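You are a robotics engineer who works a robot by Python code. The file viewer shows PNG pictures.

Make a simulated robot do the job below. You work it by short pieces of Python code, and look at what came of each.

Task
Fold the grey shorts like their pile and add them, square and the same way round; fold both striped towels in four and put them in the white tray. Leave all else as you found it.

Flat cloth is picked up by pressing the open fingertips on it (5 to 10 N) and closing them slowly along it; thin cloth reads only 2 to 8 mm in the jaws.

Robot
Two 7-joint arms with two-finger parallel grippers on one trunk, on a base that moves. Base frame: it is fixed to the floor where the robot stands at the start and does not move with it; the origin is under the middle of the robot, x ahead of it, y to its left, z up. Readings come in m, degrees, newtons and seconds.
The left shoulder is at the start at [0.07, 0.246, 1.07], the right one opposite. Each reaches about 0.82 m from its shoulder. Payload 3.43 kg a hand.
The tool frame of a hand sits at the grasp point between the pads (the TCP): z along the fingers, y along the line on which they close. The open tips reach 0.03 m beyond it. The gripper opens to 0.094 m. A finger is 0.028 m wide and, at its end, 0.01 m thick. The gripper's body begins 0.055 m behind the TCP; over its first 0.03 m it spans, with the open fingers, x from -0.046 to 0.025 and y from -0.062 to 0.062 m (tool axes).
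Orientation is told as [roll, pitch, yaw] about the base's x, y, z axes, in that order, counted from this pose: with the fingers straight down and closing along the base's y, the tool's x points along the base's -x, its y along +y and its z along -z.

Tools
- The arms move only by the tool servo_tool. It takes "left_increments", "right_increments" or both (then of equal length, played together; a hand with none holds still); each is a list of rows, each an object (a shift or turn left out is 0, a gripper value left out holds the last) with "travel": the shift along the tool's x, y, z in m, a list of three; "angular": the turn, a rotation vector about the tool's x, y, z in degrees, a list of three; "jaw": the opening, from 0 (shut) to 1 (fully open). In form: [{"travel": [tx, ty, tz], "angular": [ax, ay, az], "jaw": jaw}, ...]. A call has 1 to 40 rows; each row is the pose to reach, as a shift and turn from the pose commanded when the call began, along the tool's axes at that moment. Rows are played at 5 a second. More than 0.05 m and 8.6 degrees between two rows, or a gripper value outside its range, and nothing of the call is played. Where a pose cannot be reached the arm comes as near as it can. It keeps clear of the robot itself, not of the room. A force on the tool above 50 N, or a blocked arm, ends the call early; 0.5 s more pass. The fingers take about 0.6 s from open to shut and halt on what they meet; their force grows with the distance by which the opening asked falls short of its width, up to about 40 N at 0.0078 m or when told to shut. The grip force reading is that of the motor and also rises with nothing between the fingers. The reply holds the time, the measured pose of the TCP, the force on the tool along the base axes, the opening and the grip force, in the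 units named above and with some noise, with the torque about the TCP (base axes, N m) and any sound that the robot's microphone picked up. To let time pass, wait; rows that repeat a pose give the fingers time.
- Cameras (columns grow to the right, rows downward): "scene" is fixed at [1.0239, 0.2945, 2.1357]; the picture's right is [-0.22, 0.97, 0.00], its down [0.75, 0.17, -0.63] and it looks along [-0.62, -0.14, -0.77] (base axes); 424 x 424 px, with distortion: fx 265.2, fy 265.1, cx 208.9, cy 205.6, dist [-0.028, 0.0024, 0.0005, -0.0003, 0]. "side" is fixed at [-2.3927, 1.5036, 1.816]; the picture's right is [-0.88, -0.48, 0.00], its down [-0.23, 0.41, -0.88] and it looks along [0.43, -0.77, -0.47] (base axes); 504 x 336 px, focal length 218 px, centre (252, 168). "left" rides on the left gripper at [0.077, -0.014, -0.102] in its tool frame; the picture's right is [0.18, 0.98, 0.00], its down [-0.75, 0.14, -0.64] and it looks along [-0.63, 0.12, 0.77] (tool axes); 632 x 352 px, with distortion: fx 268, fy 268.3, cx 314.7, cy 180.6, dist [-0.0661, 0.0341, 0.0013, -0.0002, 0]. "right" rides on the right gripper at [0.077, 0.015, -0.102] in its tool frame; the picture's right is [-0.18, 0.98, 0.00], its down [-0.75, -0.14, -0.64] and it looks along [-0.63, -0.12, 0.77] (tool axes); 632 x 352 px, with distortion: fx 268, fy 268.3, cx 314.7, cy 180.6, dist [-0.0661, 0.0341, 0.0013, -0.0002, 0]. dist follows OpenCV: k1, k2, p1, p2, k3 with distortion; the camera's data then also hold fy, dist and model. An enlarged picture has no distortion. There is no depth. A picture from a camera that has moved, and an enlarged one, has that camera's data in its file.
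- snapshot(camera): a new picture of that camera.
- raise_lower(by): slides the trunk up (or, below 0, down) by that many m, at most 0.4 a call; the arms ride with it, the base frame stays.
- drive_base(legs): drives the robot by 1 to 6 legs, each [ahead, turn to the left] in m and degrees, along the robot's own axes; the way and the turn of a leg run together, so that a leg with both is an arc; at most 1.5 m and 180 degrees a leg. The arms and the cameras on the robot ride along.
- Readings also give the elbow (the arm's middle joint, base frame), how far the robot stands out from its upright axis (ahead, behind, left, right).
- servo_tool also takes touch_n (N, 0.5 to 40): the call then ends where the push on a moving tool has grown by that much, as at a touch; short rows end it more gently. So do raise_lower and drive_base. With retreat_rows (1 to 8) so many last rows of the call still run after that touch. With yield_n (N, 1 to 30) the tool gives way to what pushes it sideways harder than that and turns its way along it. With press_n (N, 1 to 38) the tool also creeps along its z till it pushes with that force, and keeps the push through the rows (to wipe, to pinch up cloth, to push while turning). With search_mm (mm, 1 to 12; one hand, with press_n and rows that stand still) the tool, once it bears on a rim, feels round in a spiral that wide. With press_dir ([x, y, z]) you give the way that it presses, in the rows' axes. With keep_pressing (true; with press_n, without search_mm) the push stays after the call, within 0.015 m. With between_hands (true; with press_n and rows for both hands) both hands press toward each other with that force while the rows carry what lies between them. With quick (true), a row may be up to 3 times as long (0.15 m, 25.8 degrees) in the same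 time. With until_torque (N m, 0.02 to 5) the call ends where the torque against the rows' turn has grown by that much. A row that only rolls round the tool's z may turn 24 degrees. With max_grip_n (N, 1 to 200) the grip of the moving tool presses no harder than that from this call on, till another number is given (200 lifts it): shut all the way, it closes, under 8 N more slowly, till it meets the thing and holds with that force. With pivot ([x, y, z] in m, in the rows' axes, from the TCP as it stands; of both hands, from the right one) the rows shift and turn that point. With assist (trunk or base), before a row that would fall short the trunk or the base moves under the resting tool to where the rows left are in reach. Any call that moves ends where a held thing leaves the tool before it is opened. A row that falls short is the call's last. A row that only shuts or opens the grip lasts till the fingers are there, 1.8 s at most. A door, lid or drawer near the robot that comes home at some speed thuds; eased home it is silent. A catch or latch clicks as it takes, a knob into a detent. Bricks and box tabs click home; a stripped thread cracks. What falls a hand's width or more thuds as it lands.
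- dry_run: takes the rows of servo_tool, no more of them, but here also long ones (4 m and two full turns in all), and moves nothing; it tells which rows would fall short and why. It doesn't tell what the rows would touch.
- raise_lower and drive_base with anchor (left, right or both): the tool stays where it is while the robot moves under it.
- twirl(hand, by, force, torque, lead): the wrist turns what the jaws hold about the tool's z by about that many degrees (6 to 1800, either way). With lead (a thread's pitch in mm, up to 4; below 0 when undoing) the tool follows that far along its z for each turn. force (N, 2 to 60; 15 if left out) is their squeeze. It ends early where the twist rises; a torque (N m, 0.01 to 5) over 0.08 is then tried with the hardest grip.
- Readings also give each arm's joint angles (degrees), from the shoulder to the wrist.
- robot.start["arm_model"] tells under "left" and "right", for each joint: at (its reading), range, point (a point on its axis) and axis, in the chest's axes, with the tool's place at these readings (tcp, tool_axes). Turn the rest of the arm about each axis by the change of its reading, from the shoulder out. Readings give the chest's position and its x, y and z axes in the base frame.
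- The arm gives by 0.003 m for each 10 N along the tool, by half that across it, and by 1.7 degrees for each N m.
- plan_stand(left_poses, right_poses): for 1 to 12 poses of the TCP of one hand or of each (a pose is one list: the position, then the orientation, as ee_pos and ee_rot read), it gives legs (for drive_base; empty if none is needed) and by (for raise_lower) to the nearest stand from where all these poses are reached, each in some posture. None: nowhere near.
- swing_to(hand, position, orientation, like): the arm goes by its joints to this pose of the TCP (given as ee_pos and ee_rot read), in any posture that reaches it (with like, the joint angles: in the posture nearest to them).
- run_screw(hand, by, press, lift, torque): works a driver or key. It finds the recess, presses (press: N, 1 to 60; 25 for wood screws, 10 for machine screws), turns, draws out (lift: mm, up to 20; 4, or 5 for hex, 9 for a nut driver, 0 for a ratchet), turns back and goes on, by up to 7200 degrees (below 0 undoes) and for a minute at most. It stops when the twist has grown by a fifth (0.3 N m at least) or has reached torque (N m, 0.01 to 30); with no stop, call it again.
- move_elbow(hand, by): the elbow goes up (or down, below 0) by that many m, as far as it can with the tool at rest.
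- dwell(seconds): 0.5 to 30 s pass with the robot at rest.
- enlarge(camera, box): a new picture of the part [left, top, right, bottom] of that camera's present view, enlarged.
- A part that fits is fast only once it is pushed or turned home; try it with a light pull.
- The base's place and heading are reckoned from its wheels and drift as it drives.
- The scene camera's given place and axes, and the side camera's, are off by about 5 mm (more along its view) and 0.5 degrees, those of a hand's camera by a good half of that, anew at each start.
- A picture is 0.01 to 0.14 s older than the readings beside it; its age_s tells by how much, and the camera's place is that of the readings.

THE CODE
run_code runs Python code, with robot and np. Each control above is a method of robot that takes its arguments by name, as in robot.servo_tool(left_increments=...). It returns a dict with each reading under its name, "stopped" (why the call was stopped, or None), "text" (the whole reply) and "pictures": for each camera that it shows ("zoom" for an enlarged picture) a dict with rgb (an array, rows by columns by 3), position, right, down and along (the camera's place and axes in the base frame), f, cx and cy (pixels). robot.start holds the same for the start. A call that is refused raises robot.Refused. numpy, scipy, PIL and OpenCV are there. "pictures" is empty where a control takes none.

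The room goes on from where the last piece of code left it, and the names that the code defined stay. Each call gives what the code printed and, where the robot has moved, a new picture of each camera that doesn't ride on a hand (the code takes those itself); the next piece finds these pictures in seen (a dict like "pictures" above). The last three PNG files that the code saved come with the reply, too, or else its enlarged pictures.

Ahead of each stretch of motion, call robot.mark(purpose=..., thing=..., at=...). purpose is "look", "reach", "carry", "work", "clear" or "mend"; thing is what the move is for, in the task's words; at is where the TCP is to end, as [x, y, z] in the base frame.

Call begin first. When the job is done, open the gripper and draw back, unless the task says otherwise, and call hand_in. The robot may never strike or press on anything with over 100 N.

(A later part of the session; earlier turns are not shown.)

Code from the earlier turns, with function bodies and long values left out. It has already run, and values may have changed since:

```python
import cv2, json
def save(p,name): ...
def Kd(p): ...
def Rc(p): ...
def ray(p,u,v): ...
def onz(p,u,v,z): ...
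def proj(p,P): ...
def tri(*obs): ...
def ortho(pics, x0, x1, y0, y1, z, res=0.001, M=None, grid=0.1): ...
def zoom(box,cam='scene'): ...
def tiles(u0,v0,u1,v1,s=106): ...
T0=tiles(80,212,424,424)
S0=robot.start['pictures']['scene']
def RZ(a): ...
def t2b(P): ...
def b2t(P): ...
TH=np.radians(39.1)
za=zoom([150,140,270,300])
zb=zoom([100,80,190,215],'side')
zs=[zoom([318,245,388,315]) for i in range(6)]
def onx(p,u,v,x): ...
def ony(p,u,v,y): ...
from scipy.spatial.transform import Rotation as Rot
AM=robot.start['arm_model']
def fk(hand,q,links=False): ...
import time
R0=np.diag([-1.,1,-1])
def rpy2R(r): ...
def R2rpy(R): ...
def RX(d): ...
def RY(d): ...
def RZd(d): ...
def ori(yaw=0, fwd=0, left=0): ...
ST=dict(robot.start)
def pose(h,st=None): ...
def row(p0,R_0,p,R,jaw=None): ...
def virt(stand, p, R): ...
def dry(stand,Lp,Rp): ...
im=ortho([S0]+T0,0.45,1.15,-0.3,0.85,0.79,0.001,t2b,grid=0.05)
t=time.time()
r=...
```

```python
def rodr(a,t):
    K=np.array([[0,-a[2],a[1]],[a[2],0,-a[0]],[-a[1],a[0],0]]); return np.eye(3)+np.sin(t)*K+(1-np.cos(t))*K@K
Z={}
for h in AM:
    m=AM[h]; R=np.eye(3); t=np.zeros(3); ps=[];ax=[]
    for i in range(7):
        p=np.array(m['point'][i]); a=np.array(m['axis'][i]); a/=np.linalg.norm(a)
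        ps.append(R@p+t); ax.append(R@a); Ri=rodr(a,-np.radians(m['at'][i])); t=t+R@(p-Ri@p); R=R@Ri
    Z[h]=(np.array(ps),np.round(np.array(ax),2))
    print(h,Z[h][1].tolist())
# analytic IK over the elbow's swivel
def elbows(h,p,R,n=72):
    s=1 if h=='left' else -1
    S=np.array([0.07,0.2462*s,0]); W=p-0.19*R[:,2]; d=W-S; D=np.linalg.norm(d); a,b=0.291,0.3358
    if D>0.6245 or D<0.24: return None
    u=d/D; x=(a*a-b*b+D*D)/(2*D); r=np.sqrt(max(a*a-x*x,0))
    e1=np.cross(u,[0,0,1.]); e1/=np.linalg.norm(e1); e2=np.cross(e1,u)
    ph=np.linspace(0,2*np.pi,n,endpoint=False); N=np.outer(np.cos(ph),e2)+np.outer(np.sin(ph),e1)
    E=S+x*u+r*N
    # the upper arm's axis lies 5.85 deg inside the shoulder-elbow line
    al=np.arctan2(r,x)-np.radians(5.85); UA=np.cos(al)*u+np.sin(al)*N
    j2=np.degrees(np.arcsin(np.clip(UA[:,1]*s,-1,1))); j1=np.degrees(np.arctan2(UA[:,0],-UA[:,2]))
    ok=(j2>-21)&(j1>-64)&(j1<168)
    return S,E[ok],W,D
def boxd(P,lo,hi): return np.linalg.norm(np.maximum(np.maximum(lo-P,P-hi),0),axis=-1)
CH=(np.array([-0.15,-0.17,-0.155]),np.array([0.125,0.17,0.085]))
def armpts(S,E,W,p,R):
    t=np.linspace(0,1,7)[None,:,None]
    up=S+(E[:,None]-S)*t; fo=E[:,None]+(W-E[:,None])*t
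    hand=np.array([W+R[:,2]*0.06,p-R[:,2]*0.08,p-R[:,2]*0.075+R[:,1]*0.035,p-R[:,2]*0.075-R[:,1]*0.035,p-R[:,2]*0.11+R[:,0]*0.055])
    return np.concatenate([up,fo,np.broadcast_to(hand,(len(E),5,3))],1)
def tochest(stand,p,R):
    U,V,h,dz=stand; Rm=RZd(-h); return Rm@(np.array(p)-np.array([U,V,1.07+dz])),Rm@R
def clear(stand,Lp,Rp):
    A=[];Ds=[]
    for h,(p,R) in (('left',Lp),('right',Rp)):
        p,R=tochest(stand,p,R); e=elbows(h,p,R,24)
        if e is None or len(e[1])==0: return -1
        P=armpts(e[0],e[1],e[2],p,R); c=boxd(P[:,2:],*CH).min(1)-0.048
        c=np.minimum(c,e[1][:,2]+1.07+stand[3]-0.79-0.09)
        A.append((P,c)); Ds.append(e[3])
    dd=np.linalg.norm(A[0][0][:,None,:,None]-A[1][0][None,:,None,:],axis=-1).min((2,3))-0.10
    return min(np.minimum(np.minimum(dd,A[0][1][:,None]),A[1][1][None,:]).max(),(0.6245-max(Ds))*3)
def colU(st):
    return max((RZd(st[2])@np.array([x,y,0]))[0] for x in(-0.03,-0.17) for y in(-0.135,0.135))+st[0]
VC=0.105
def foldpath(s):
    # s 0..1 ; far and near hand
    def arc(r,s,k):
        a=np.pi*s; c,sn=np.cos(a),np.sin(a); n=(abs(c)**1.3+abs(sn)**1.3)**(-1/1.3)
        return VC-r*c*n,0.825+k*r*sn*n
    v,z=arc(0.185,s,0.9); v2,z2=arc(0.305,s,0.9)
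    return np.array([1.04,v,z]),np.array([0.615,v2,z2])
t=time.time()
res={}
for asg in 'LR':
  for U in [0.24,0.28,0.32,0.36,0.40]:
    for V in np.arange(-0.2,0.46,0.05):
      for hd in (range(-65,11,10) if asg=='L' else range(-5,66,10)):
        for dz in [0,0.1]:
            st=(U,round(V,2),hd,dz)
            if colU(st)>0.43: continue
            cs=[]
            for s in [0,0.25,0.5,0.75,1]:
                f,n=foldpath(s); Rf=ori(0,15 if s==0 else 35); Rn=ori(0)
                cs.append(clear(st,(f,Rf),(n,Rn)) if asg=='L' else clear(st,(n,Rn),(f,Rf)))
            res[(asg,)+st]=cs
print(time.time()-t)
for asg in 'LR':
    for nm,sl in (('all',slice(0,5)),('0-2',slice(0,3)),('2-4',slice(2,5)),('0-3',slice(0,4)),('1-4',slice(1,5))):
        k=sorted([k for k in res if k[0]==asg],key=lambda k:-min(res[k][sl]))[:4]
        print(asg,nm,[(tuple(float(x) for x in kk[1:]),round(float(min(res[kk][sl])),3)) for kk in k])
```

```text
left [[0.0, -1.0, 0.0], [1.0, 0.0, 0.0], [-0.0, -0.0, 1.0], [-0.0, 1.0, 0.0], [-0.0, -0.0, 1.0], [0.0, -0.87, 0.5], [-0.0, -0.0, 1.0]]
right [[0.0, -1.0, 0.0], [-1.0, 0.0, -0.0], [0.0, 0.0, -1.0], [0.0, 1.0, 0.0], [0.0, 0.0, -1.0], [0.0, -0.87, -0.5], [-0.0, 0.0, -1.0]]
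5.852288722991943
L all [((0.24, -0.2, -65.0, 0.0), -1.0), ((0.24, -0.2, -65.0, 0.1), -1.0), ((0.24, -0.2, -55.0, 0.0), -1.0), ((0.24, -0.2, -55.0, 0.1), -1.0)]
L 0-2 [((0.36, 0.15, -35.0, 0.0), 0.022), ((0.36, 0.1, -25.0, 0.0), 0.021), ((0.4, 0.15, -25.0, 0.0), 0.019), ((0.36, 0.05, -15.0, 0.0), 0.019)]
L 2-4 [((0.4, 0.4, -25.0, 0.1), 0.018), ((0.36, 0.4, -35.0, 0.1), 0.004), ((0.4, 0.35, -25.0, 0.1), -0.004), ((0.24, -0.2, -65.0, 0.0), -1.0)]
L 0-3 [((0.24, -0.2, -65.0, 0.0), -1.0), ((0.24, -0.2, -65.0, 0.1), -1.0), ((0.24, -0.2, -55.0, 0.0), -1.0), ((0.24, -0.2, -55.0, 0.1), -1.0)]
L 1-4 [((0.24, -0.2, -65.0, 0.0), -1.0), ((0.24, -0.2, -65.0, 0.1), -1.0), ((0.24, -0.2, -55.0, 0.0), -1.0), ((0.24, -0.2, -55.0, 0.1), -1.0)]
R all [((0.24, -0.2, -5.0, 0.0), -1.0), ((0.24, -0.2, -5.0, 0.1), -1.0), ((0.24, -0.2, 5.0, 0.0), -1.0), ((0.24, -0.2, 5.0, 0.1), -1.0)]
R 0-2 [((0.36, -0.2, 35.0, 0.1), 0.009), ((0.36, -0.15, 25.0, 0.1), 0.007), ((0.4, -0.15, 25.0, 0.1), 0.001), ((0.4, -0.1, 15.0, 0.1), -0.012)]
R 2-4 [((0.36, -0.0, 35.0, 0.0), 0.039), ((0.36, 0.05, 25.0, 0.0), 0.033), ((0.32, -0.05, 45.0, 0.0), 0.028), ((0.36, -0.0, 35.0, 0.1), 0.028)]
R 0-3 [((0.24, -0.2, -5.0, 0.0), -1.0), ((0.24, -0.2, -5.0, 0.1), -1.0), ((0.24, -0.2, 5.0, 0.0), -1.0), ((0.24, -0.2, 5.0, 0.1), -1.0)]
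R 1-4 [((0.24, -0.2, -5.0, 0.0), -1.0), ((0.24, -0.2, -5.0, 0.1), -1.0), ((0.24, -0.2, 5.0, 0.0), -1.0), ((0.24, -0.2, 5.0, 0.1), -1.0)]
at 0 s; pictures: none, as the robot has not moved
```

```python
t=time.time()
def best(st,s,asg='L'):
    f,n=foldpath(s); b=(-2,None)
    if s==0: Fs=[(0,0,0),(0,15,0)]; Ns=[(0,0,0)]
    else:
        Fs=[(0,20,0),(0,35,0),(0,35,-20)]; Ns=[(0,0,0),(0,0,25),(0,0,40),(0,-15,35)]
    for a in Fs:
        for c in Ns:
            v=clear(st,(f,ori(*a)),(n,ori(*c)))
            if v>b[0]+0.004: b=(v,(a,c))
    return b
res={}
for U in [0.28,0.32,0.36]:
    for V in [0.05,0.1,0.15,0.2,0.25]:
      for dz in [0,0.07]:
        for hd in range(-50,21,10):
            st=(U,V,hd,dz)
            if colU(st)>0.43: continue
            res[st]=[best(st,s) for s in [0,0.25,0.5,0.625,0.75,1]]
print(time.time()-t)
for st,v in res.items():
    c=[x[0] for x in v]
    if min(c[:3])>0.005 or min(c[2:])>-0.005: print(st,np.round(c,3),v[0][1],v[-1][1])
```

```text
12.46688461303711
(0.28, 0.05, -40, 0) [ 0.056  0.055  0.007 -1.    -1.    -1.   ] ((0, 15, 0), (0, 0, 0)) ((0, 20, 0), (0, 0, 0))
(0.28, 0.05, -30, 0) [ 0.032  0.074  0.028 -1.    -1.    -1.   ] ((0, 15, 0), (0, 0, 0)) ((0, 20, 0), (0, 0, 0))
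(0.28, 0.1, -40, 0) [ 0.063  0.063  0.022 -1.    -1.    -1.   ] ((0, 15, 0), (0, 0, 0)) ((0, 20, 0), (0, 0, 0))
(0.28, 0.1, -40, 0.07) [ 0.046  0.063  0.026 -1.    -1.    -1.   ] ((0, 15, 0), (0, 0, 0)) ((0, 20, 0), (0, 0, 0))
(0.28, 0.15, -50, 0) [ 0.048  0.048  0.015 -1.    -1.    -1.   ] ((0, 15, 0), (0, 0, 0)) ((0, 20, 0), (0, 0, 0))
(0.28, 0.15, -50, 0.07) [ 0.045  0.048  0.019 -1.    -1.    -1.   ] ((0, 15, 0), (0, 0, 0)) ((0, 20, 0), (0, 0, 0))
(0.28, 0.2, -50, 0) [ 0.025  0.047  0.024 -1.    -1.    -1.   ] ((0, 15, 0), (0, 0, 0)) ((0, 20, 0), (0, 0, 0))
(0.28, 0.2, -10, 0) [-1.    -1.     0.037  0.057  0.056  0.02 ] ((0, 0, 0), (0, 0, 0)) ((0, 20, 0), (0, 0, 40))
(0.28, 0.2, -10, 0.07) [-1.    -1.     0.039  0.057  0.055  0.016] ((0, 0, 0), (0, 0, 0)) ((0, 20, 0), (0, 0, 40))
(0.28, 0.25, -20, 0) [-1.    -1.     0.055  0.072  0.055  0.018] ((0, 0, 0), (0, 0, 0)) ((0, 20, 0), (0, 0, 40))
(0.28, 0.25, -20, 0.07) [-1.    -1.     0.057  0.073  0.056  0.014] ((0, 0, 0), (0, 0, 0)) ((0, 20, 0), (0, 0, 40))
(0.32, 0.05, -40, 0) [ 0.064  0.063  0.017 -1.    -1.    -1.   ] ((0, 0, 0), (0, 0, 0)) ((0, 20, 0), (0, 0, 0))
(0.32, 0.05, -30, 0) [ 0.069  0.081  0.033 -1.    -1.    -1.   ] ((0, 15, 0), (0, 0, 0)) ((0, 20, 0), (0, 0, 0))
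(0.32, 0.05, -40, 0.07) [ 0.061  0.064  0.019 -1.    -1.    -1.   ] ((0, 0, 0), (0, 0, 0)) ((0, 20, 0), (0, 0, 0))
(0.32, 0.05, -30, 0.07) [ 0.065  0.081  0.035 -1.    -1.    -1.   ] ((0, 15, 0), (0, 0, 0)) ((0, 20, 0), (0, 0, 0))
(0.32, 0.1, -50, 0) [ 0.053  0.052  0.013 -1.    -1.    -1.   ] ((0, 0, 0), (0, 0, 0)) ((0, 20, 0), (0, 0, 0))
(0.32, 0.1, -40, 0) [ 0.072  0.071  0.03  -1.    -1.    -1.   ] ((0, 15, 0), (0, 0, 0)) ((0, 20, 0), (0, 0, 0))
(0.32, 0.1, -30, 0) [ 0.05   0.086  0.047  0.017 -1.    -1.   ] ((0, 15, 0), (0, 0, 0)) ((0, 20, 0), (0, 0, 0))
(0.32, 0.1, -50, 0.07) [ 0.05   0.053  0.016 -1.    -1.    -1.   ] ((0, 0, 0), (0, 0, 0)) ((0, 20, 0), (0, 0, 0))
(0.32, 0.1, -40, 0.07) [ 0.07   0.072  0.032 -1.    -1.    -1.   ] ((0, 15, 0), (0, 0, 0)) ((0, 20, 0), (0, 0, 0))
(0.32, 0.1, -30, 0.07) [ 0.017  0.09   0.049  0.017 -1.    -1.   ] ((0, 15, 0), (0, 0, 0)) ((0, 20, 0), (0, 0, 0))
(0.32, 0.15, -50, 0) [ 0.059  0.058  0.025 -1.    -1.    -1.   ] ((0, 0, 0), (0, 0, 0)) ((0, 20, 0), (0, 0, 0))
(0.32, 0.15, -40, 0) [ 0.068  0.078  0.042  0.018 -1.    -1.   ] ((0, 15, 0), (0, 0, 0)) ((0, 20, 0), (0, 0, 0))
(0.32, 0.15, 0, 0) [-1.    -1.     0.033  0.051  0.059  0.021] ((0, 0, 0), (0, 0, 0)) ((0, 20, 0), (0, 0, 40))
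(0.32, 0.15, -50, 0.07) [ 0.056  0.059  0.028 -1.    -1.    -1.   ] ((0, 0, 0), (0, 0, 0)) ((0, 20, 0), (0, 0, 0))
(0.32, 0.15, -40, 0.07) [ 0.055  0.079  0.045  0.02  -1.    -1.   ] ((0, 15, 0), (0, 0, 0)) ((0, 20, 0), (0, 0, 0))
(0.32, 0.15, 0, 0.07) [-1.    -1.     0.035  0.051  0.06   0.018] ((0, 0, 0), (0, 0, 0)) ((0, 20, 0), (0, 0, 40))
(0.32, 0.2, -50, 0) [ 0.063  0.062  0.034  0.015 -1.    -1.   ] ((0, 15, 0), (0, 0, 0)) ((0, 20, 0), (0, 0, 0))
(0.32, 0.2, -10, 0) [-1.    -1.     0.05   0.067  0.059  0.02 ] ((0, 0, 0), (0, 0, 0)) ((0, 20, 0), (0, 0, 40))
(0.32, 0.2, -50, 0.07) [ 0.06   0.06   0.038  0.017 -1.    -1.   ] ((0, 15, 0), (0, 0, 0)) ((0, 20, 0), (0, 0, 0))
(0.32, 0.2, -10, 0.07) [-1.    -1.     0.051  0.067  0.059  0.017] ((0, 0, 0), (0, 0, 0)) ((0, 20, 0), (0, 0, 40))
(0.32, 0.2, 0, 0.07) [-1.    -1.     0.016  0.038  0.049  0.034] ((0, 0, 0), (0, 0, 0)) ((0, 35, 0), (0, 0, 40))
(0.32, 0.25, -50, 0) [ 0.015  0.062  0.043  0.026 -1.    -1.   ] ((0, 15, 0), (0, 0, 0)) ((0, 20, 0), (0, 0, 0))
(0.32, 0.25, -20, 0) [-1.     0.024  0.063  0.077  0.058  0.019] ((0, 0, 0), (0, 0, 0)) ((0, 20, 0), (0, 0, 40))
(0.32, 0.25, -10, 0) [-1.    -1.     0.033  0.054  0.066  0.035] ((0, 0, 0), (0, 0, 0)) ((0, 20, 0), (0, 0, 40))
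(0.32, 0.25, -20, 0.07) [-1.     0.015  0.065  0.079  0.059  0.017] ((0, 0, 0), (0, 0, 0)) ((0, 20, 0), (0, 0, 40))
(0.32, 0.25, -10, 0.07) [-1.    -1.     0.035  0.054  0.062  0.033] ((0, 0, 0), (0, 0, 0)) ((0, 20, 0), (0, 0, 40))
(0.36, 0.05, -40, 0) [ 0.071  0.07   0.01  -1.    -1.    -1.   ] ((0, 0, 0), (0, 0, 0)) ((0, 20, 0), (0, 0, 0))
(0.36, 0.05, -30, 0) [ 0.076  0.087  0.027 -1.    -1.    -1.   ] ((0, 15, 0), (0, 0, 0)) ((0, 20, 0), (0, 0, 0))
(0.36, 0.05, -20, 0) [ 0.048  0.091  0.043  0.013 -1.    -1.   ] ((0, 15, 0), (0, 0, 0)) ((0, 20, 0), (0, 0, 0))
(0.36, 0.05, -40, 0.07) [ 0.069  0.071  0.013 -1.    -1.    -1.   ] ((0, 0, 0), (0, 0, 0)) ((0, 20, 0), (0, 0, 0))
(0.36, 0.05, -30, 0.07) [ 0.073  0.088  0.029 -1.    -1.    -1.   ] ((0, 15, 0), (0, 0, 0)) ((0, 20, 0), (0, 0, 0))
(0.36, 0.05, -20, 0.07) [ 0.042  0.09   0.045  0.013 -1.    -1.   ] ((0, 15, 0), (0, 0, 0)) ((0, 20, 0), (0, 0, 0))
(0.36, 0.1, -40, 0) [ 0.08   0.08   0.028 -1.    -1.    -1.   ] ((0, 0, 0), (0, 0, 0)) ((0, 20, 0), (0, 0, 0))
(0.36, 0.1, -30, 0) [ 0.062  0.097  0.038  0.007 -1.    -1.   ] ((0, 15, 0), (0, 0, 0)) ((0, 20, 0), (0, 0, 0))
(0.36, 0.1, -20, 0) [ 0.012  0.08   0.057  0.029 -1.    -1.   ] ((0, 15, 0), (0, 0, 0)) ((0, 20, 0), (0, 0, 0))
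(0.36, 0.1, 10, 0) [-1.    -1.     0.029  0.046  0.056  0.019] ((0, 0, 0), (0, 0, 0)) ((0, 20, 0), (0, 0, 40))
(0.36, 0.1, -40, 0.07) [ 0.078  0.08   0.022 -1.    -1.    -1.   ] ((0, 0, 0), (0, 0, 0)) ((0, 20, 0), (0, 0, 0))
(0.36, 0.1, -30, 0.07) [ 0.057  0.097  0.043  0.007 -1.    -1.   ] ((0, 15, 0), (0, 0, 0)) ((0, 20, 0), (0, 0, 0))
(0.36, 0.1, 10, 0.07) [-1.    -1.     0.031  0.042  0.054  0.017] ((0, 0, 0), (0, 0, 0)) ((0, 20, 0), (0, 0, 40))
(0.36, 0.15, -40, 0) [ 0.075  0.087  0.05   0.011 -1.    -1.   ] ((0, 15, 0), (0, 0, 0)) ((0, 20, 0), (0, 0, 0))
(0.36, 0.15, -30, 0) [ 0.043  0.09   0.062  0.028 -0.031 -1.   ] ((0, 15, 0), (0, 0, 0)) ((0, 20, 0), (0, 0, 0))
(0.36, 0.15, 0, 0) [-1.    -1.     0.044  0.057  0.054  0.018] ((0, 0, 0), (0, 0, 0)) ((0, 20, 0), (0, 0, 40))
(0.36, 0.15, -40, 0.07) [ 0.071  0.087  0.051 -0.011 -1.    -1.   ] ((0, 15, 0), (0, 0, 0)) ((0, 20, 0), (0, 0, 0))
(0.36, 0.15, -30, 0.07) [ 0.015  0.089  0.058  0.03  -1.    -1.   ] ((0, 15, 0), (0, 0, 0)) ((0, 20, 0), (0, 0, 0))
(0.36, 0.15, 0, 0.07) [-1.    -1.     0.046  0.057  0.055  0.016] ((0, 0, 0), (0, 0, 0)) ((0, 20, 0), (0, 0, 40))
(0.36, 0.2, -40, 0) [ 0.058  0.092  0.061  0.025 -0.028 -1.   ] ((0, 15, 0), (0, 0, 0)) ((0, 20, 0), (0, 0, 0))
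(0.36, 0.2, -10, 0) [-1.     0.023  0.056  0.065  0.051  0.014] ((0, 0, 0), (0, 0, 0)) ((0, 20, 0), (0, -15, 35))
(0.36, 0.2, 0, 0) [-1.    -1.     0.029  0.049  0.057  0.031] ((0, 0, 0), (0, 0, 0)) ((0, 20, 0), (0, -15, 35))
(0.36, 0.2, -40, 0.07) [ 0.043  0.092  0.063  0.027 -0.028 -1.   ] ((0, 15, 0), (0, 0, 0)) ((0, 20, 0), (0, 0, 0))
(0.36, 0.2, -10, 0.07) [-1.     0.021  0.058  0.061  0.051  0.017] ((0, 0, 0), (0, 0, 0)) ((0, 20, 0), (0, 0, 40))
(0.36, 0.2, 0, 0.07) [-1.    -1.     0.031  0.049  0.057  0.032] ((0, 0, 0), (0, 0, 0)) ((0, 20, 0), (0, 0, 40))
(0.36, 0.25, -20, 0) [-1.     0.036  0.069  0.072  0.052  0.012] ((0, 0, 0), (0, 0, 0)) ((0, 20, 0), (0, -15, 35))
(0.36, 0.25, -10, 0) [-1.    -1.     0.043  0.061  0.06   0.03 ] ((0, 0, 0), (0, 0, 0)) ((0, 20, 0), (0, -15, 35))
(0.36, 0.25, -20, 0.07) [-1.     0.035  0.07   0.072  0.053  0.019] ((0, 0, 0), (0, 0, 0)) ((0, 20, 0), (0, 0, 40))
(0.36, 0.25, -10, 0.07) [-1.    -1.     0.044  0.061  0.059  0.033] ((0, 0, 0), (0, 0, 0)) ((0, 20, 0), (0, 0, 40))
at 0 s; pictures: none, as the robot has not moved
```

```python
from scipy.interpolate import PchipInterpolator
from scipy.spatial.transform import Slerp
CAL={'a':0.0,'t':np.zeros(3)}   # table (as the scene camera sees it) -> robot's reckoned frame
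def T2O(p,R=None):
    M=RZ(TH+np.radians(CAL['a'])); q=M@np.array(p,float)+CAL['t']
    return q if R is None else (q,M@R)
def O2T(p,R=None):
    M=RZ(TH+np.radians(CAL['a'])); q=M.T@(np.array(p,float)-CAL['t'])
    return q if R is None else (q,M.T@R)
def T2Om(P): return np.array(P,float)@RZ(TH+np.radians(CAL['a'])).T+CAL['t']
def tp(h): return O2T(*pose(h))
def stand():
    x,y,h=ST['robot x, y, heading']; q=O2T([x,y,0]); return (round(q[0],3),round(q[1],3),round(h-np.degrees(TH)-CAL['a'],1),round(ST['chest position'][2]-1.07,3))
def upd(r,show=True):
    global ST
    ST={**ST,**{k:v for k,v in r.items() if k!='pictures'}}
    if show:
        print('t',ST['t'],'stopped:',r.get('stopped'),'stand',[float(x) for x in stand()])
        for h in('left','right'):
            p,R=tp(h); print(' ',h,np.round(p,4),'rpy',np.round(R2rpy(R),1),'gap',ST[h+'_finger_gap'],'grip',ST[h+'_grip_force'],'F',np.round(RZ(TH).T@np.array(ST[h+'_wrist_force']),1),'q',np.round(ST[h+'_joint angles']).astype(int).tolist())
        known=set(robot.start.keys())
        for k in r:
            if k not in known: print('  ',k,':',r[k])
    return r
def mark(purpose,thing,p): robot.mark(purpose=purpose,thing=thing,at=[float(x) for x in T2O(p)])
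def simlegs(st,legs):
    U,V,h=st[:3]
    for d,a in legs:
        for i in range(100):
            h+=a/200; U+=d/100*np.cos(np.radians(h)); V+=d/100*np.sin(np.radians(h)); h+=a/200
    return U,V,h
print(stand())
legs=[[0,82],[0.408,-32],[0,-53]]
print(simlegs(stand(),legs))
mark('reach','grey shorts',[1.045,-0.06,0.83])
r=upd(robot.drive_base(legs=legs))
```

```text
(np.float64(-0.004), np.float64(0.001), np.float64(-39.0), -0.0)
(np.float64(0.35482470497691426), np.float64(0.18383031909306857), np.float64(-41.999999999999986))
t 8.7 stopped: None stand [0.354, 0.189, -40.9, -0.0]
  left [0.9314 0.1399 1.0404] rpy [ -0.   -0.2 -40.9] gap 0.0939 grip 0.2 F [-0.5 -0.6 -0.4] q [165, -5, -19, 102, 32, -77, 0]
  right [ 0.5728 -0.0951  0.9298] rpy [  0.    0.1 -40.8] gap 0.0939 grip 0.0 F [ 0.1  0.4 -0.3] q [128, 34, 65, 127, 90, 85, -123]
at 9 s; pictures: scene, side
```

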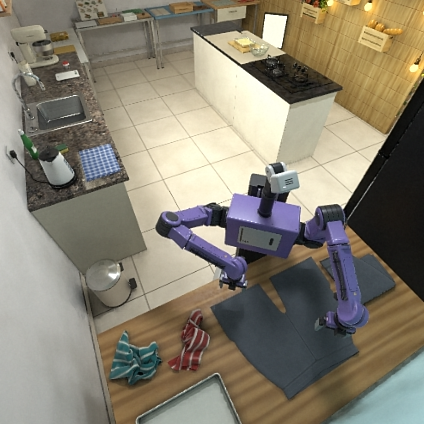

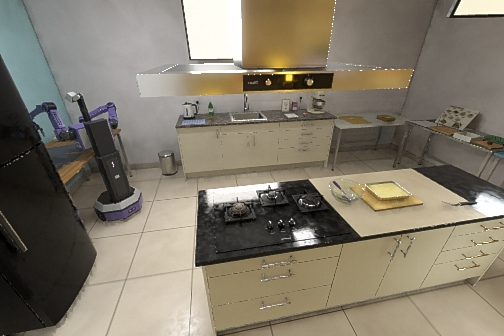

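```python
def snap(c): return robot.snapshot(camera=c)['pictures'][c]
L1=snap('left'); R1=snap('right')
def big(p,f=1.6): return cv2.resize(p['rgb'] if isinstance(p,dict) else p,None,fx=f,fy=f,interpolation=cv2.INTER_CUBIC)
save(np.vstack([big(L1),big(R1)]),'a.png')
save(np.hstack([ortho([L1],0.45,1.2,-0.4,0.4,0.79,0.0013,T2Om,0.05),ortho([R1],0.45,1.2,-0.4,0.4,0.79,0.0013,T2Om,0.05)]),'b.png')
```

```text
at 9 s; pictures: a.png, b.png
```

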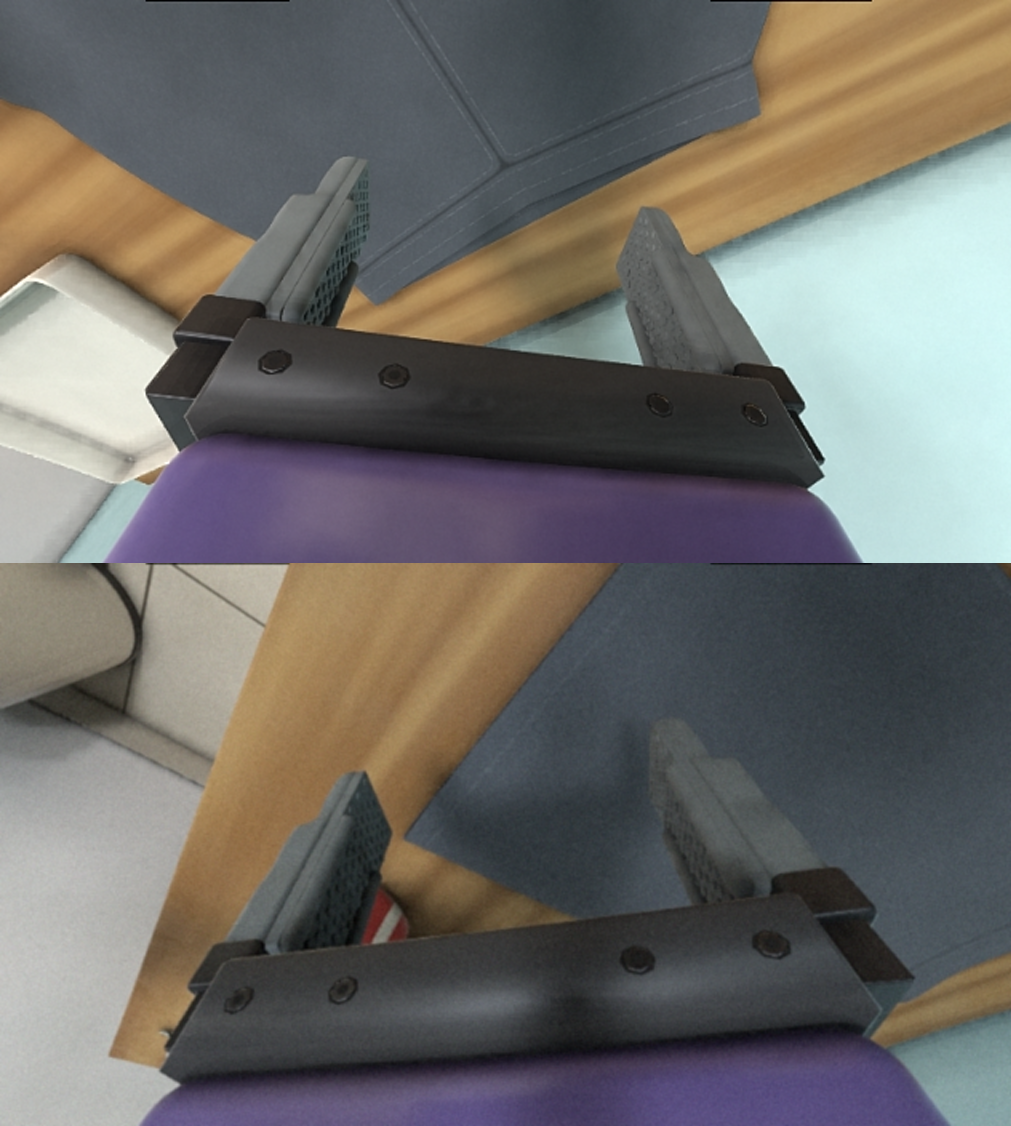

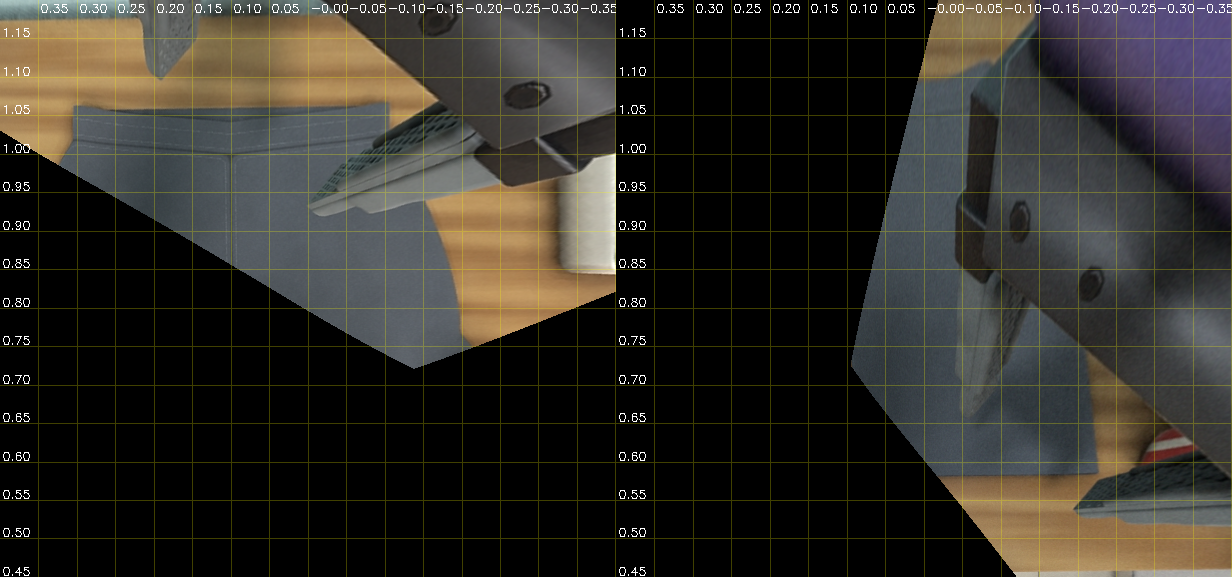

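```python
JAW={'left':1.0,'right':1.0}
def build(L=None,R=None,speed=0.16,wspeed=35.,hold=0,nmin=3,ease=True):
    W={h:w for h,w in(('left',L),('right',R)) if w}
    n=len(next(iter(W.values()))); K={}
    for h,w in W.items():
        p0,Rr=tp(h); P=[p0];Q=[Rr];J=[JAW[h]]
        for x in w:
            P.append(np.array(x[0],float) if x[0] is not None else P[-1]); Q.append(x[1] if len(x)>1 and x[1] is not None else Q[-1]); J.append(x[2] if len(x)>2 and x[2] is not None else J[-1])
        K[h]=(np.array(P),Rot.from_matrix(np.array(Q)),np.array(J))
    dt=np.full(n,0.05)
    for P,Q,J in K.values():
        dt=np.maximum(dt,np.linalg.norm(np.diff(P,axis=0),axis=1)/speed); dt=np.maximum(dt,np.degrees((Q[:-1].inv()*Q[1:]).magnitude())/wspeed); dt=np.maximum(dt,np.abs(np.diff(J))/1.2)
    T=np.r_[0,np.cumsum(dt)]; N=max(nmin,int(np.ceil(T[-1]*5))+(2 if ease else 0))
    while True:
        v=np.ones(N)
        if ease and N>=4: v[0]=v[-1]=0.35; v[1]=v[-2]=0.8
        s=np.minimum(np.cumsum(v)/v.sum()*T[-1],T[-1]); out={}; ok=True
        for h,(P,Q,J) in K.items():
            p=PchipInterpolator(T,P)(s) if n>1 else P[0]+np.outer(s/T[-1],P[1]-P[0]); q=Slerp(T,Q)(s); j=np.interp(s,T,J)
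            pp=np.vstack([P[:1],p]); qq=Rot.concatenate([Q[:1],q])
            if np.linalg.norm(np.diff(pp,axis=0),axis=1).max()>0.048 or np.degrees((qq[:-1].inv()*qq[1:]).magnitude()).max()>8.3: ok=False
            out[h]=[(p[i],q[i].as_matrix(),j[i]) for i in range(N)]; out[h]+=[out[h][-1]]*hold
        if ok: return out
        N+=1
def rows(out,a=0,b=None):
    return {h+'_increments':[row(*tp(h),p,R,j) for p,R,j in w[a:b]] for h,w in out.items()}
def check(L=None,R=None,**kw):
    out=build(L,R,**kw); N=len(next(iter(out.values()))); k=int(np.ceil(N/40))
    if k>1: out={h:w[::-1][::k][::-1] for h,w in out.items()}
    t=robot.dry_run(**rows(out))['text']; print(N,'rows:',t); return 'short' not in t
def go(L=None,R=None,speed=0.16,wspeed=35.,hold=0,nmin=3,ease=True,show=True,**kw):
    out=build(L,R,speed,wspeed,hold,nmin,ease); N=len(next(iter(out.values()))); k=int(np.ceil(N/40)); m=int(np.ceil(N/k))
    for a in range(0,N,m):
        r=robot.servo_tool(**rows(out,a,a+m),**kw); last=(a+m>=N) or bool(r['stopped'])
        upd(r,show and last)
        for h,w in out.items(): JAW[h]=w[min(a+m,N)-1][2]
        if r['stopped']: print('STOP:',r['stopped']); break
    return r
def G(m): return m/0.094
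Lw=[((1.044,-0.071,0.875),ori(0),G(0.042))]; Rw=[((0.605,-0.192,0.875),ori(0),G(0.042))]
if check(Lw,Rw):
    mark('reach','grey shorts',[1.044,-0.071,0.826]); go(Lw,Rw)
    L2=snap('left'); R2=snap('right')
    save(np.vstack([big(L2),big(R2)]),'a.png')
    save(np.hstack([ortho([L2],0.9,1.15,-0.2,0.05,0.796,0.0005,T2Om,0.02),ortho([R2],0.5,0.75,-0.32,-0.07,0.796,0.0005,T2Om,0.02)]),'b.png')
```

```text
12 rows: right hand would fall short: row 11, 12 (row 11: joint 7 at its end (1 is at the shoulder); short by 0.006 m and 2.0 degrees; another posture of the arm reaches the last pose; with assist the robot looks for a place from which the rows are in reach)
at 9 s; pictures: scene, side
```

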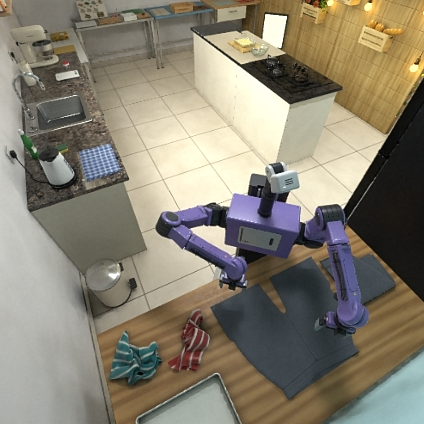

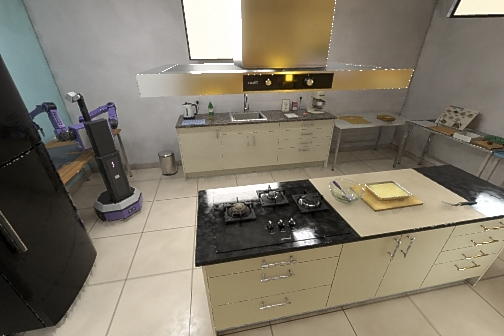

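```python
LIM=np.array(AM['left']['range'])
def wrap(a): return (a+180)%360-180
def sub1(w,u,v):
    u=u-w*(w@u); v=v-w*(w@v); return np.arctan2(w@np.cross(u,v),u@v)
def axes0(h):
    s=1 if h=='left' else -1
    return np.array([[0,-1,0],[s,0,0],[0,0,s],[0,1,0],[0,0,s],[0,-np.sqrt(3)/2,0.5*s],[0,0,s]],float)
def iks(h,p,R,n=36):
    # p,R in chest axes; returns list of (q, elbow, swivel)
    s=1 if h=='left' else -1; A=axes0(h)
    S=np.array([0.07,0.2462*s,0]); W=p-0.19*R[:,2]; d=W-S; D=np.linalg.norm(d); a,b=0.291,0.3358
    if D>0.6262 or D<0.1: return []
    u=d/D; x=(a*a-b*b+D*D)/(2*D); r=np.sqrt(max(a*a-x*x,0))
    e1=np.cross(u,[0,0,1.]); e1/=np.linalg.norm(e1); e2=np.cross(e1,u)
    bend=np.pi-np.arccos(np.clip((a*a+b*b-D*D)/(2*a*b),-1,1))
    E0=np.array([-0.0297,0,-0.2894]); F0=np.array([0.0297,0,-0.3344]); out=[]
    q4=bend+np.arctan2(0.0297,0.2894)+np.arctan2(0.0297,0.3344)
    W0=E0+rodr(A[3],q4)@F0; u0=W0/np.linalg.norm(W0); n0=E0-u0*(u0@E0); n0/=max(np.linalg.norm(n0),1e-9)
    B0=np.array([u0,n0,np.cross(u0,n0)]).T
    for ph in np.linspace(-np.pi,np.pi,n,endpoint=False):
        N=np.cos(ph)*e2+np.sin(ph)*e1*(-s); Rs=np.array([u,N,np.cross(u,N)]).T@B0.T
        UA=Rs@np.array([0,0,-1.]); q2=np.arcsin(np.clip(UA[1]*s,-1,1)); q1=np.arctan2(UA[0],-UA[2])
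        for (k1,k2) in((q1,q2),(q1-np.pi*np.sign(q1),np.pi-q2)):
            R12=rodr(A[0],k1)@rodr(A[1],k2); q3=sub1(A[2],np.array([1.,0,0]),R12.T@Rs@np.array([1.,0,0]))
            qa=np.degrees([k1,k2,q3,q4])
            if np.any(qa<LIM[:4,0]) or np.any(qa>LIM[:4,1]): continue
            Rw=(Rs@rodr(A[3],q4)).T@R@R0.T; v=Rw@A[6]; c=(v@A[4]-0.25)/0.75
            if abs(c)>1: continue
            for sg in(-1,1):
                q6=sg*np.arccos(c); R6=rodr(A[5],q6); q5=sub1(A[4],R6@A[6],v)
                q7=sub1(A[6],np.array([1.,0,0]),(rodr(A[4],q5)@R6).T@Rw@np.array([1.,0,0]))
                q=np.r_[qa,np.degrees([q5,q6,q7])]
                if np.all(q>=LIM[:,0]) and np.all(q<=LIM[:,1]): out.append((q,S+x*u+r*N,np.degrees(ph)))
    return out
def show_ik(h,st,p,R,sw=(-40,0,40,80,120)):
    for q,E,ph in iks(h,*tochest(st,p,R),n=36):
        if min(abs(ph-x) for x in sw)<1: print('    sw',int(round(ph)),np.round(q).astype(int).tolist(),np.round(E,2))
st=stand(); print('now'); show_ik('right',st,*tp('right'))
for nm,s_,p,R in [('start',st,(0.605,-0.192,0.83),ori(0)),('top',st,(0.62,0.1,1.09),ori(0,0,20)),('top2',(st[0],st[1],-3,0),(0.62,0.1,1.09),ori(0,0,20)),('end',(st[0],st[1],-3,0),(0.605,0.39,0.83),ori(0,0,35))]:
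    print(nm); show_ik('right',s_,np.array(p),R)
```

```text
now
    sw 40 [146, 23, 49, 127, -31, -67, 90] [ 0.24 -0.34  0.22]
    sw 40 [146, 23, 49, 127, 112, 67, -127] [ 0.24 -0.34  0.22]
    sw 80 [106, 39, 85, 127, -44, -105, 120] [ 0.31 -0.4   0.06]
    sw 80 [106, 39, 85, 127, 70, 105, -126] [ 0.31 -0.4   0.06]
start
    sw 0 [147, -10, 15, 114, 9, -36, -13] [ 0.25 -0.19  0.22]
    sw 40 [131, 22, 36, 114, -45, -56, 35] [ 0.29 -0.34  0.16]
    sw 80 [97, 43, 74, 114, -62, -93, 57] [ 0.3  -0.42  0.02]
    sw 120 [51, 37, 123, 114, -63, -138, 75] [ 0.27 -0.4  -0.14]
    sw 120 [51, 37, 123, 114, 12, 138, 150] [ 0.27 -0.4  -0.14]
top
    sw 40 [147, 10, 77, 104, 3, -79, 58] [ 0.24 -0.27  0.24]
    sw 40 [147, 10, 77, 104, 139, 79, -167] [ 0.24 -0.27  0.24]
    sw 80 [113, 10, 105, 104, -22, -101, 91] [ 0.33 -0.27  0.12]
    sw 80 [113, 10, 105, 104, 96, 101, -151] [ 0.33 -0.27  0.12]
    sw 120 [83, -6, 129, 104, -22, -144, 129] [ 0.36 -0.19 -0.02]
    sw 120 [83, -6, 129, 104, 44, 144, -165] [ 0.36 -0.19 -0.02]
top2
    sw 40 [-3, 137, -131, 134, 3, -76, 76] [ 0.1  -0.43  0.23]
    sw 40 [-3, 137, -131, 134, 141, 76, -146] [ 0.1  -0.43  0.23]
    sw 80 [120, 53, 104, 134, -17, -100, 115] [ 0.24 -0.46  0.1 ]
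    sw 80 [120, 53, 104, 134, 101, 100, -126] [ 0.24 -0.46  0.1 ]
    sw 80 [-60, 127, -76, 134, -17, -100, 115] [ 0.24 -0.46  0.1 ]
    sw 80 [-60, 127, -76, 134, 101, 100, -126] [ 0.24 -0.46  0.1 ]
    sw 120 [77, 30, 145, 134, -8, -146, 162] [ 0.33 -0.38 -0.03]
    sw 120 [77, 30, 145, 134, 54, 146, -136] [ 0.33 -0.38 -0.03]
end
    sw 40 [125, -17, 61, 112, -99, -16, 145] [ 0.3  -0.14  0.14]
    sw 40 [125, -17, 61, 112, 73, 16, -43] [ 0.3  -0.14  0.14]
    sw 80 [93, -4, 75, 112, -99, -50, 136] [ 0.36 -0.2   0.01]
    sw 80 [93, -4, 75, 112, 55, 50, -71] [ 0.36 -0.2   0.01]
    sw 120 [58, 0, 94, 112, -104, -83, 128] [ 0.32 -0.22 -0.15]
    sw 120 [58, 0, 94, 112, 28, 83, -100] [ 0.32 -0.22 -0.15]
at 9 s; pictures: none, as the robot has not moved
```

```python
def swing(h,p,R,like):
    q,Q=T2O(p,R); return upd(robot.swing_to(hand=h,position=[float(x) for x in q],orientation=[float(x) for x in R2rpy(Q)],like=[float(x) for x in like]))
show_ik('right',stand(),np.array([0.605,-0.192,0.91]),ori(0),sw=(30,50,60))
mark('reach','grey shorts',[0.605,-0.192,0.826])
swing('right',[0.605,-0.192,0.91],ori(0),[125,25,55,112,-45,-72,45])
Lw=[((1.044,-0.071,0.865),ori(0),G(0.042))]; Rw=[((0.605,-0.192,0.865),ori(0),G(0.042))]
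if check(Lw,Rw):
    mark('reach','grey shorts',[1.044,-0.071,0.826]); go(Lw,Rw)
    L2=snap('left'); R2=snap('right')
    save(np.vstack([big(L2),big(R2)]),'a.png')
    save(np.hstack([ortho([L2],0.9,1.15,-0.2,0.05,0.796,0.0005,T2Om,0.02),ortho([R2],0.5,0.75,-0.32,-0.07,0.796,0.0005,T2Om,0.02)]),'b.png')
```

```text
sw 30 [147, 17, 32, 114, -24, -60, 24] [ 0.24 -0.32  0.22]
    sw 30 [147, 17, 32, 114, 124, 60, 172] [ 0.24 -0.32  0.22]
    sw 50 [135, 31, 46, 114, -38, -74, 41] [ 0.27 -0.38  0.17]
    sw 60 [127, 37, 56, 114, -43, -83, 48] [ 0.28 -0.4   0.13]
    sw 60 [-53, 143, -124, 114, -43, -83, 48] [ 0.28 -0.4   0.13]
t 12.5 stopped: None stand [0.353, 0.189, -40.9, 0.0]
  left [0.9313 0.1399 1.0402] rpy [ -0.   -0.2 -40.9] gap 0.0939 grip 0.2 F [ 0.5  0.3 -0.6] q [165, -5, -18, 102, 32, -77, 0]
  right [ 0.6047 -0.1918  0.9102] rpy [ 0.3 -0.   0.2] gap 0.0939 grip 0.1 F [-0.5  0.  -1.4] q [134, 33, 48, 115, -39, -76, 41]
12 rows: every row is in reach
t 15.7 stopped: None stand [0.353, 0.189, -40.9, 0.0]
  left [ 1.0443 -0.0709  0.8649] rpy [-0.1  0.2  0.1] gap 0.0423 grip 0.1 F [ 0.1 -0.5  0.4] q [102, -3, -16, 25, 45, -93, 64]
  right [ 0.6055 -0.1926  0.8647] rpy [-0.1  0.1 -0.1] gap 0.0421 grip 0.1 F [-0.5 -0.6 -1.2] q [129, 31, 45, 115, -46, -70, 42]
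   left joints allow a turn about the tool's z of : [240.0, -110.0]
   right joints allow a turn about the tool's z of : [190.0, -260.0]
at 16 s; pictures: scene, side, a.png, b.png
```

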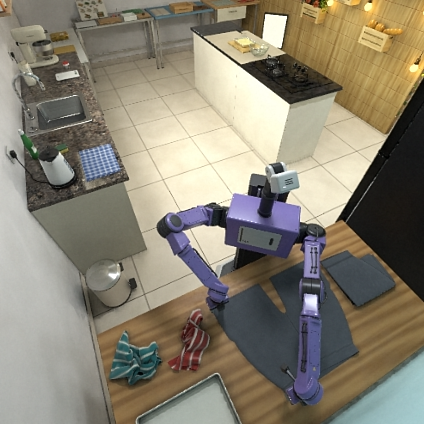

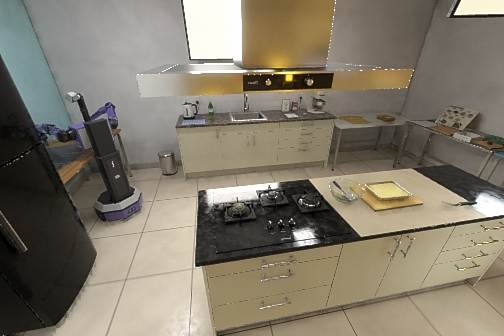

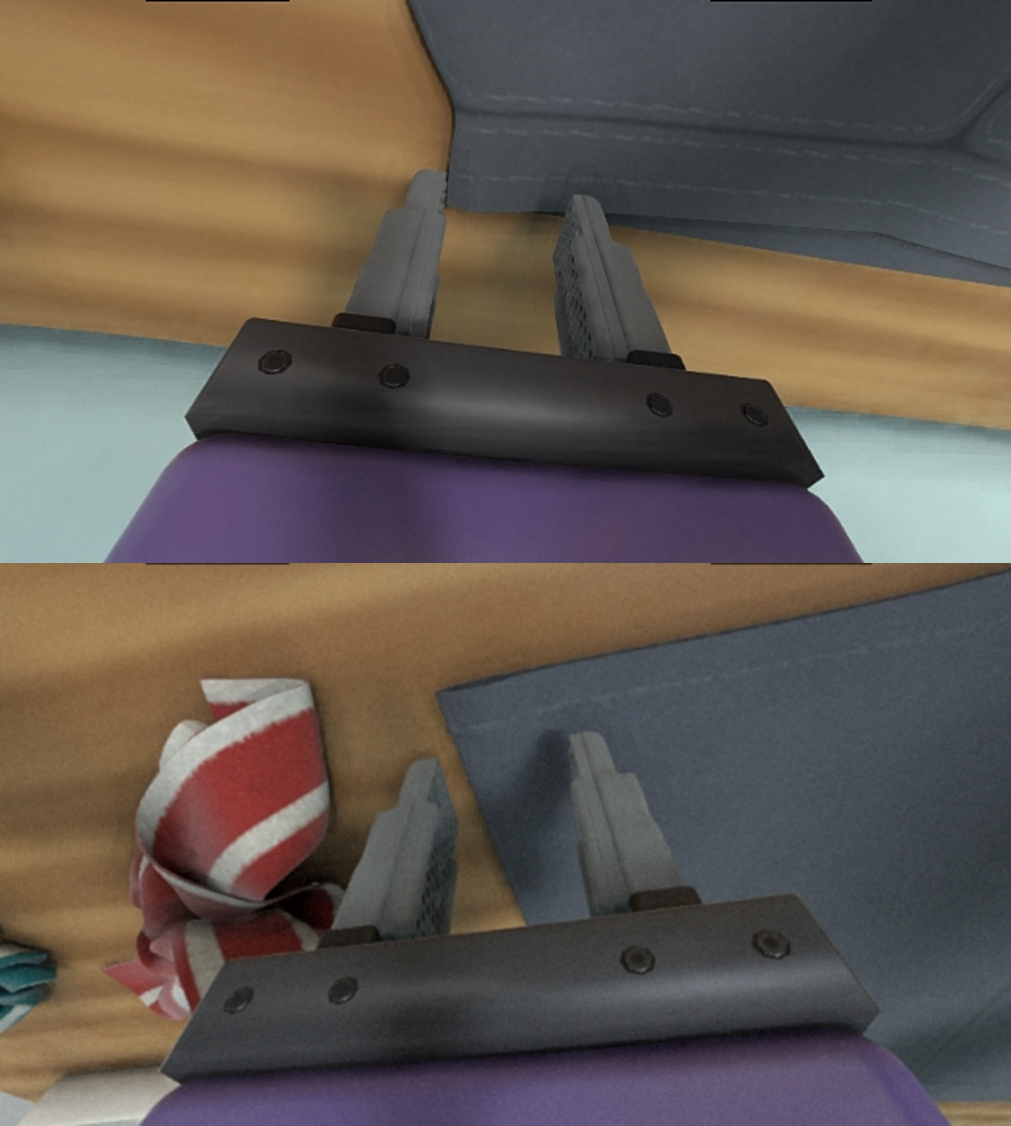

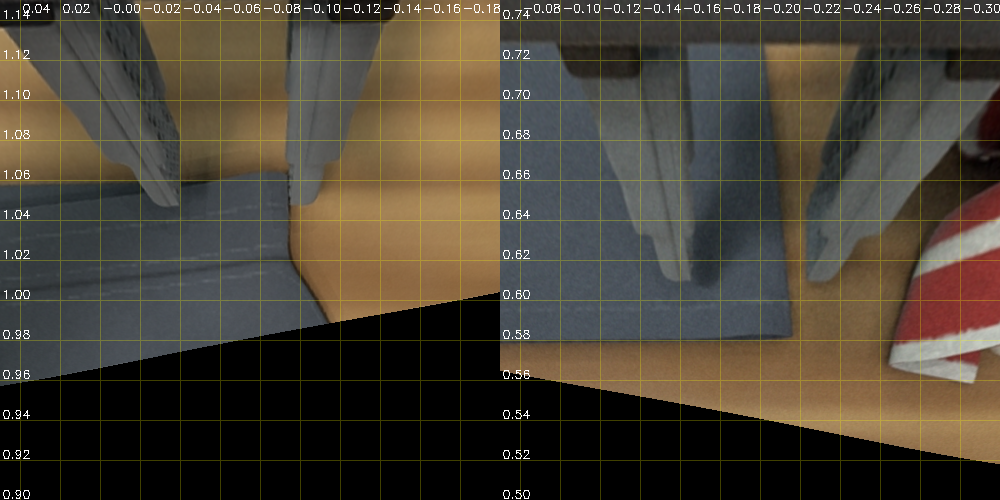

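```python
X,e=tri((L1,379/1.6,304/1.6),(L2,447/1.6,207/1.6)); print('waist',O2T(X),e)
X,e=tri((R1,405/1.6,(837-563)/1.6),(R2,437/1.6,(691-563)/1.6)); print('hem',O2T(X),e)
for z in (0.785,0.79,0.795,0.80,0.805): print(z,O2T(onz(L2,447/1.6,207/1.6,z)),O2T(onz(R2,437/1.6,(691-563)/1.6,z)))
za=zoom([230,50,400,150],'right'); save(za,'a.png'); zb=zoom([230,70,400,165],'left'); save(zb,'b.png')
```

```text
waist [ 1.0622 -0.0924  0.8003] [np.float64(0.00014633401156055752), np.float64(0.00014633401156050705)]
hem [ 0.5813 -0.2135  0.8033] [np.float64(0.001672756503040253), np.float64(0.001672756503040299)]
0.785 [ 1.0707 -0.0931  0.785 ] [ 0.5853 -0.2172  0.785 ]
0.79 [ 1.0679 -0.0929  0.79  ] [ 0.5837 -0.2161  0.79  ]
0.795 [ 1.065  -0.0926  0.795 ] [ 0.5822 -0.215   0.795 ]
0.8 [ 1.0622 -0.0924  0.8   ] [ 0.5806 -0.2139  0.8   ]
0.805 [ 1.0593 -0.0922  0.805 ] [ 0.5791 -0.2128  0.805 ]
at 16 s; pictures: a.png, b.png
```

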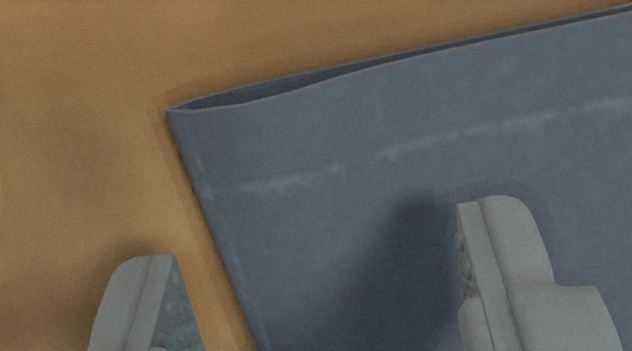

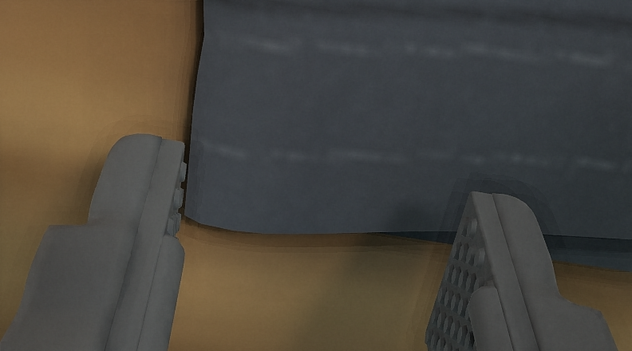

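```python
mark('reach','grey shorts',[1.042,-0.066,0.826])
go([((1.042,-0.066,0.835),ori(0))],[((0.604,-0.1845,0.835),ori(0))],speed=0.06,show=False)
def press(hands,n=6,f=7,**kw):
    return upd(robot.servo_tool(**{h+'_increments':[{'travel':[0,0,0]}]*n for h in hands},press_n=f,**kw))
press(['left','right'],8)
za=zoom([230,70,400,165],'right'); zb=zoom([230,70,400,165],'left'); save(np.vstack([zb['rgb'],za['rgb']]),'a.png')
```

```text
t 18.9 stopped: None stand [0.353, 0.189, -40.9, 0.0]
  left [ 1.0415 -0.0662  0.8339] rpy [ 0.1 -0.6 -0. ] gap 0.0421 grip 0.2 F [ 1.8 -2.   6.6] q [101, -4, -17, 30, 43, -86, 61]
  right [ 0.6037 -0.1841  0.8321] rpy [ 0.   0.  -0.1] gap 0.042 grip 0.2 F [-1.3 -1.8  7.2] q [126, 28, 43, 115, -51, -64, 43]
   left_mean force : [2.21, -0.41, 4.71]
   right_mean force : [-0.05, -1.95, 5.96]
   left joints allow a turn about the tool's z of : [240.0, -110.0]
   right joints allow a turn about the tool's z of : [190.0, -230.0]
at 19 s; pictures: scene, side, a.png
```

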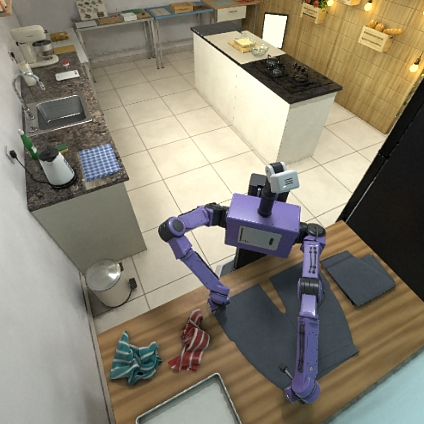

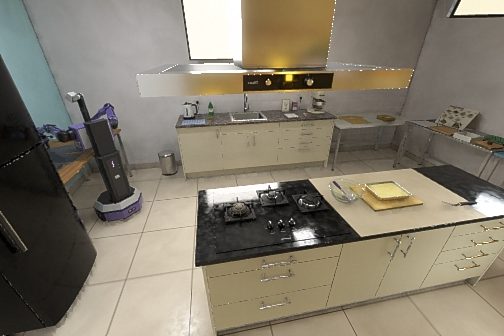

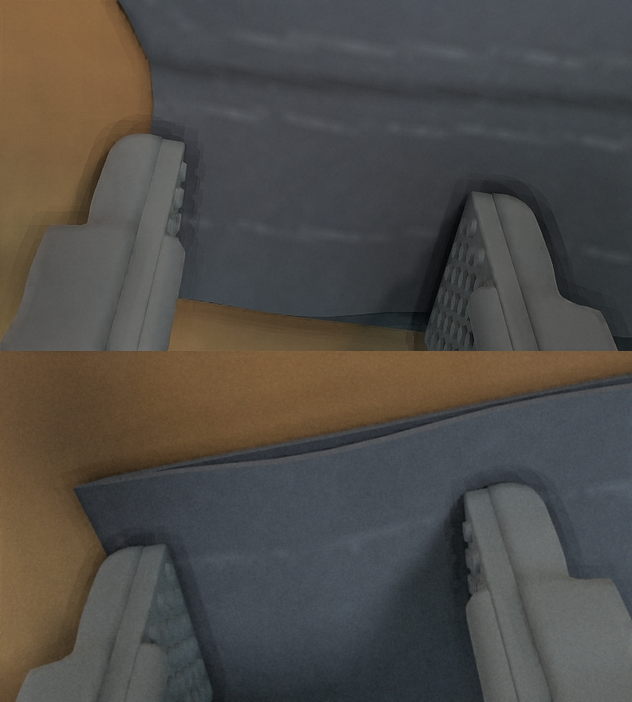

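```python
def pinch(sh,n=10,f=7,pre=0):
    # sh: hand -> shift of the TCP along the tool's y while the jaws close
    kw={}
    for h,s in sh.items():
        j0=JAW[h]; rs=[{'travel':[0,0,0],'jaw':j0}]*pre
        for i in range(1,n+1):
            a=i/n; b=min(1,(i+1)/n)
            rs.append({'travel':[0,float(s*b),0],'jaw':float(j0*(1-a))})
        rs+= [rs[-1]]; kw[h+'_increments']=rs
    r=upd(robot.servo_tool(**kw,press_n=f))
    for h in sh: JAW[h]=0.
    return r
def handpics(name='a.png',f=1.6):
    global Lc,Rcam
    Lc=snap('left'); Rcam=snap('right'); save(np.vstack([big(Lc,f),big(Rcam,f)]),name)
mark('work','grey shorts',[1.042,-0.05,0.833])
pinch({'left':0.016,'right':0.016})
za=zoom([200,50,430,178],'right'); zb=zoom([200,50,430,178],'left'); save(big(np.vstack([zb['rgb'],za['rgb']]),1.4),'a.png')
```

```text
t 26.3 stopped: None stand [0.353, 0.189, -40.9, 0.0]
  left [ 1.0405 -0.0508  0.8341] rpy [-0.2 -0.2 -0. ] gap 0.009 grip 25.9 F [-0.6 -1.8  7. ] q [106, -4, -17, 39, 42, -81, 56]
  right [ 0.6035 -0.1686  0.8323] rpy [-0.2 -0.3  0.1] gap 0.0031 grip 6.6 F [ 0.7 -2.3  7.6] q [126, 26, 44, 116, -52, -62, 45]
   left_mean force : [0.7, -1.94, 7.41]
   right_mean force : [1.87, -1.1, 7.53]
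   left joints allow a turn about the tool's z of : [240.0, -120.0]
   right joints allow a turn about the tool's z of : [190.0, -240.0]
at 26 s; pictures: scene, side, a.png
```

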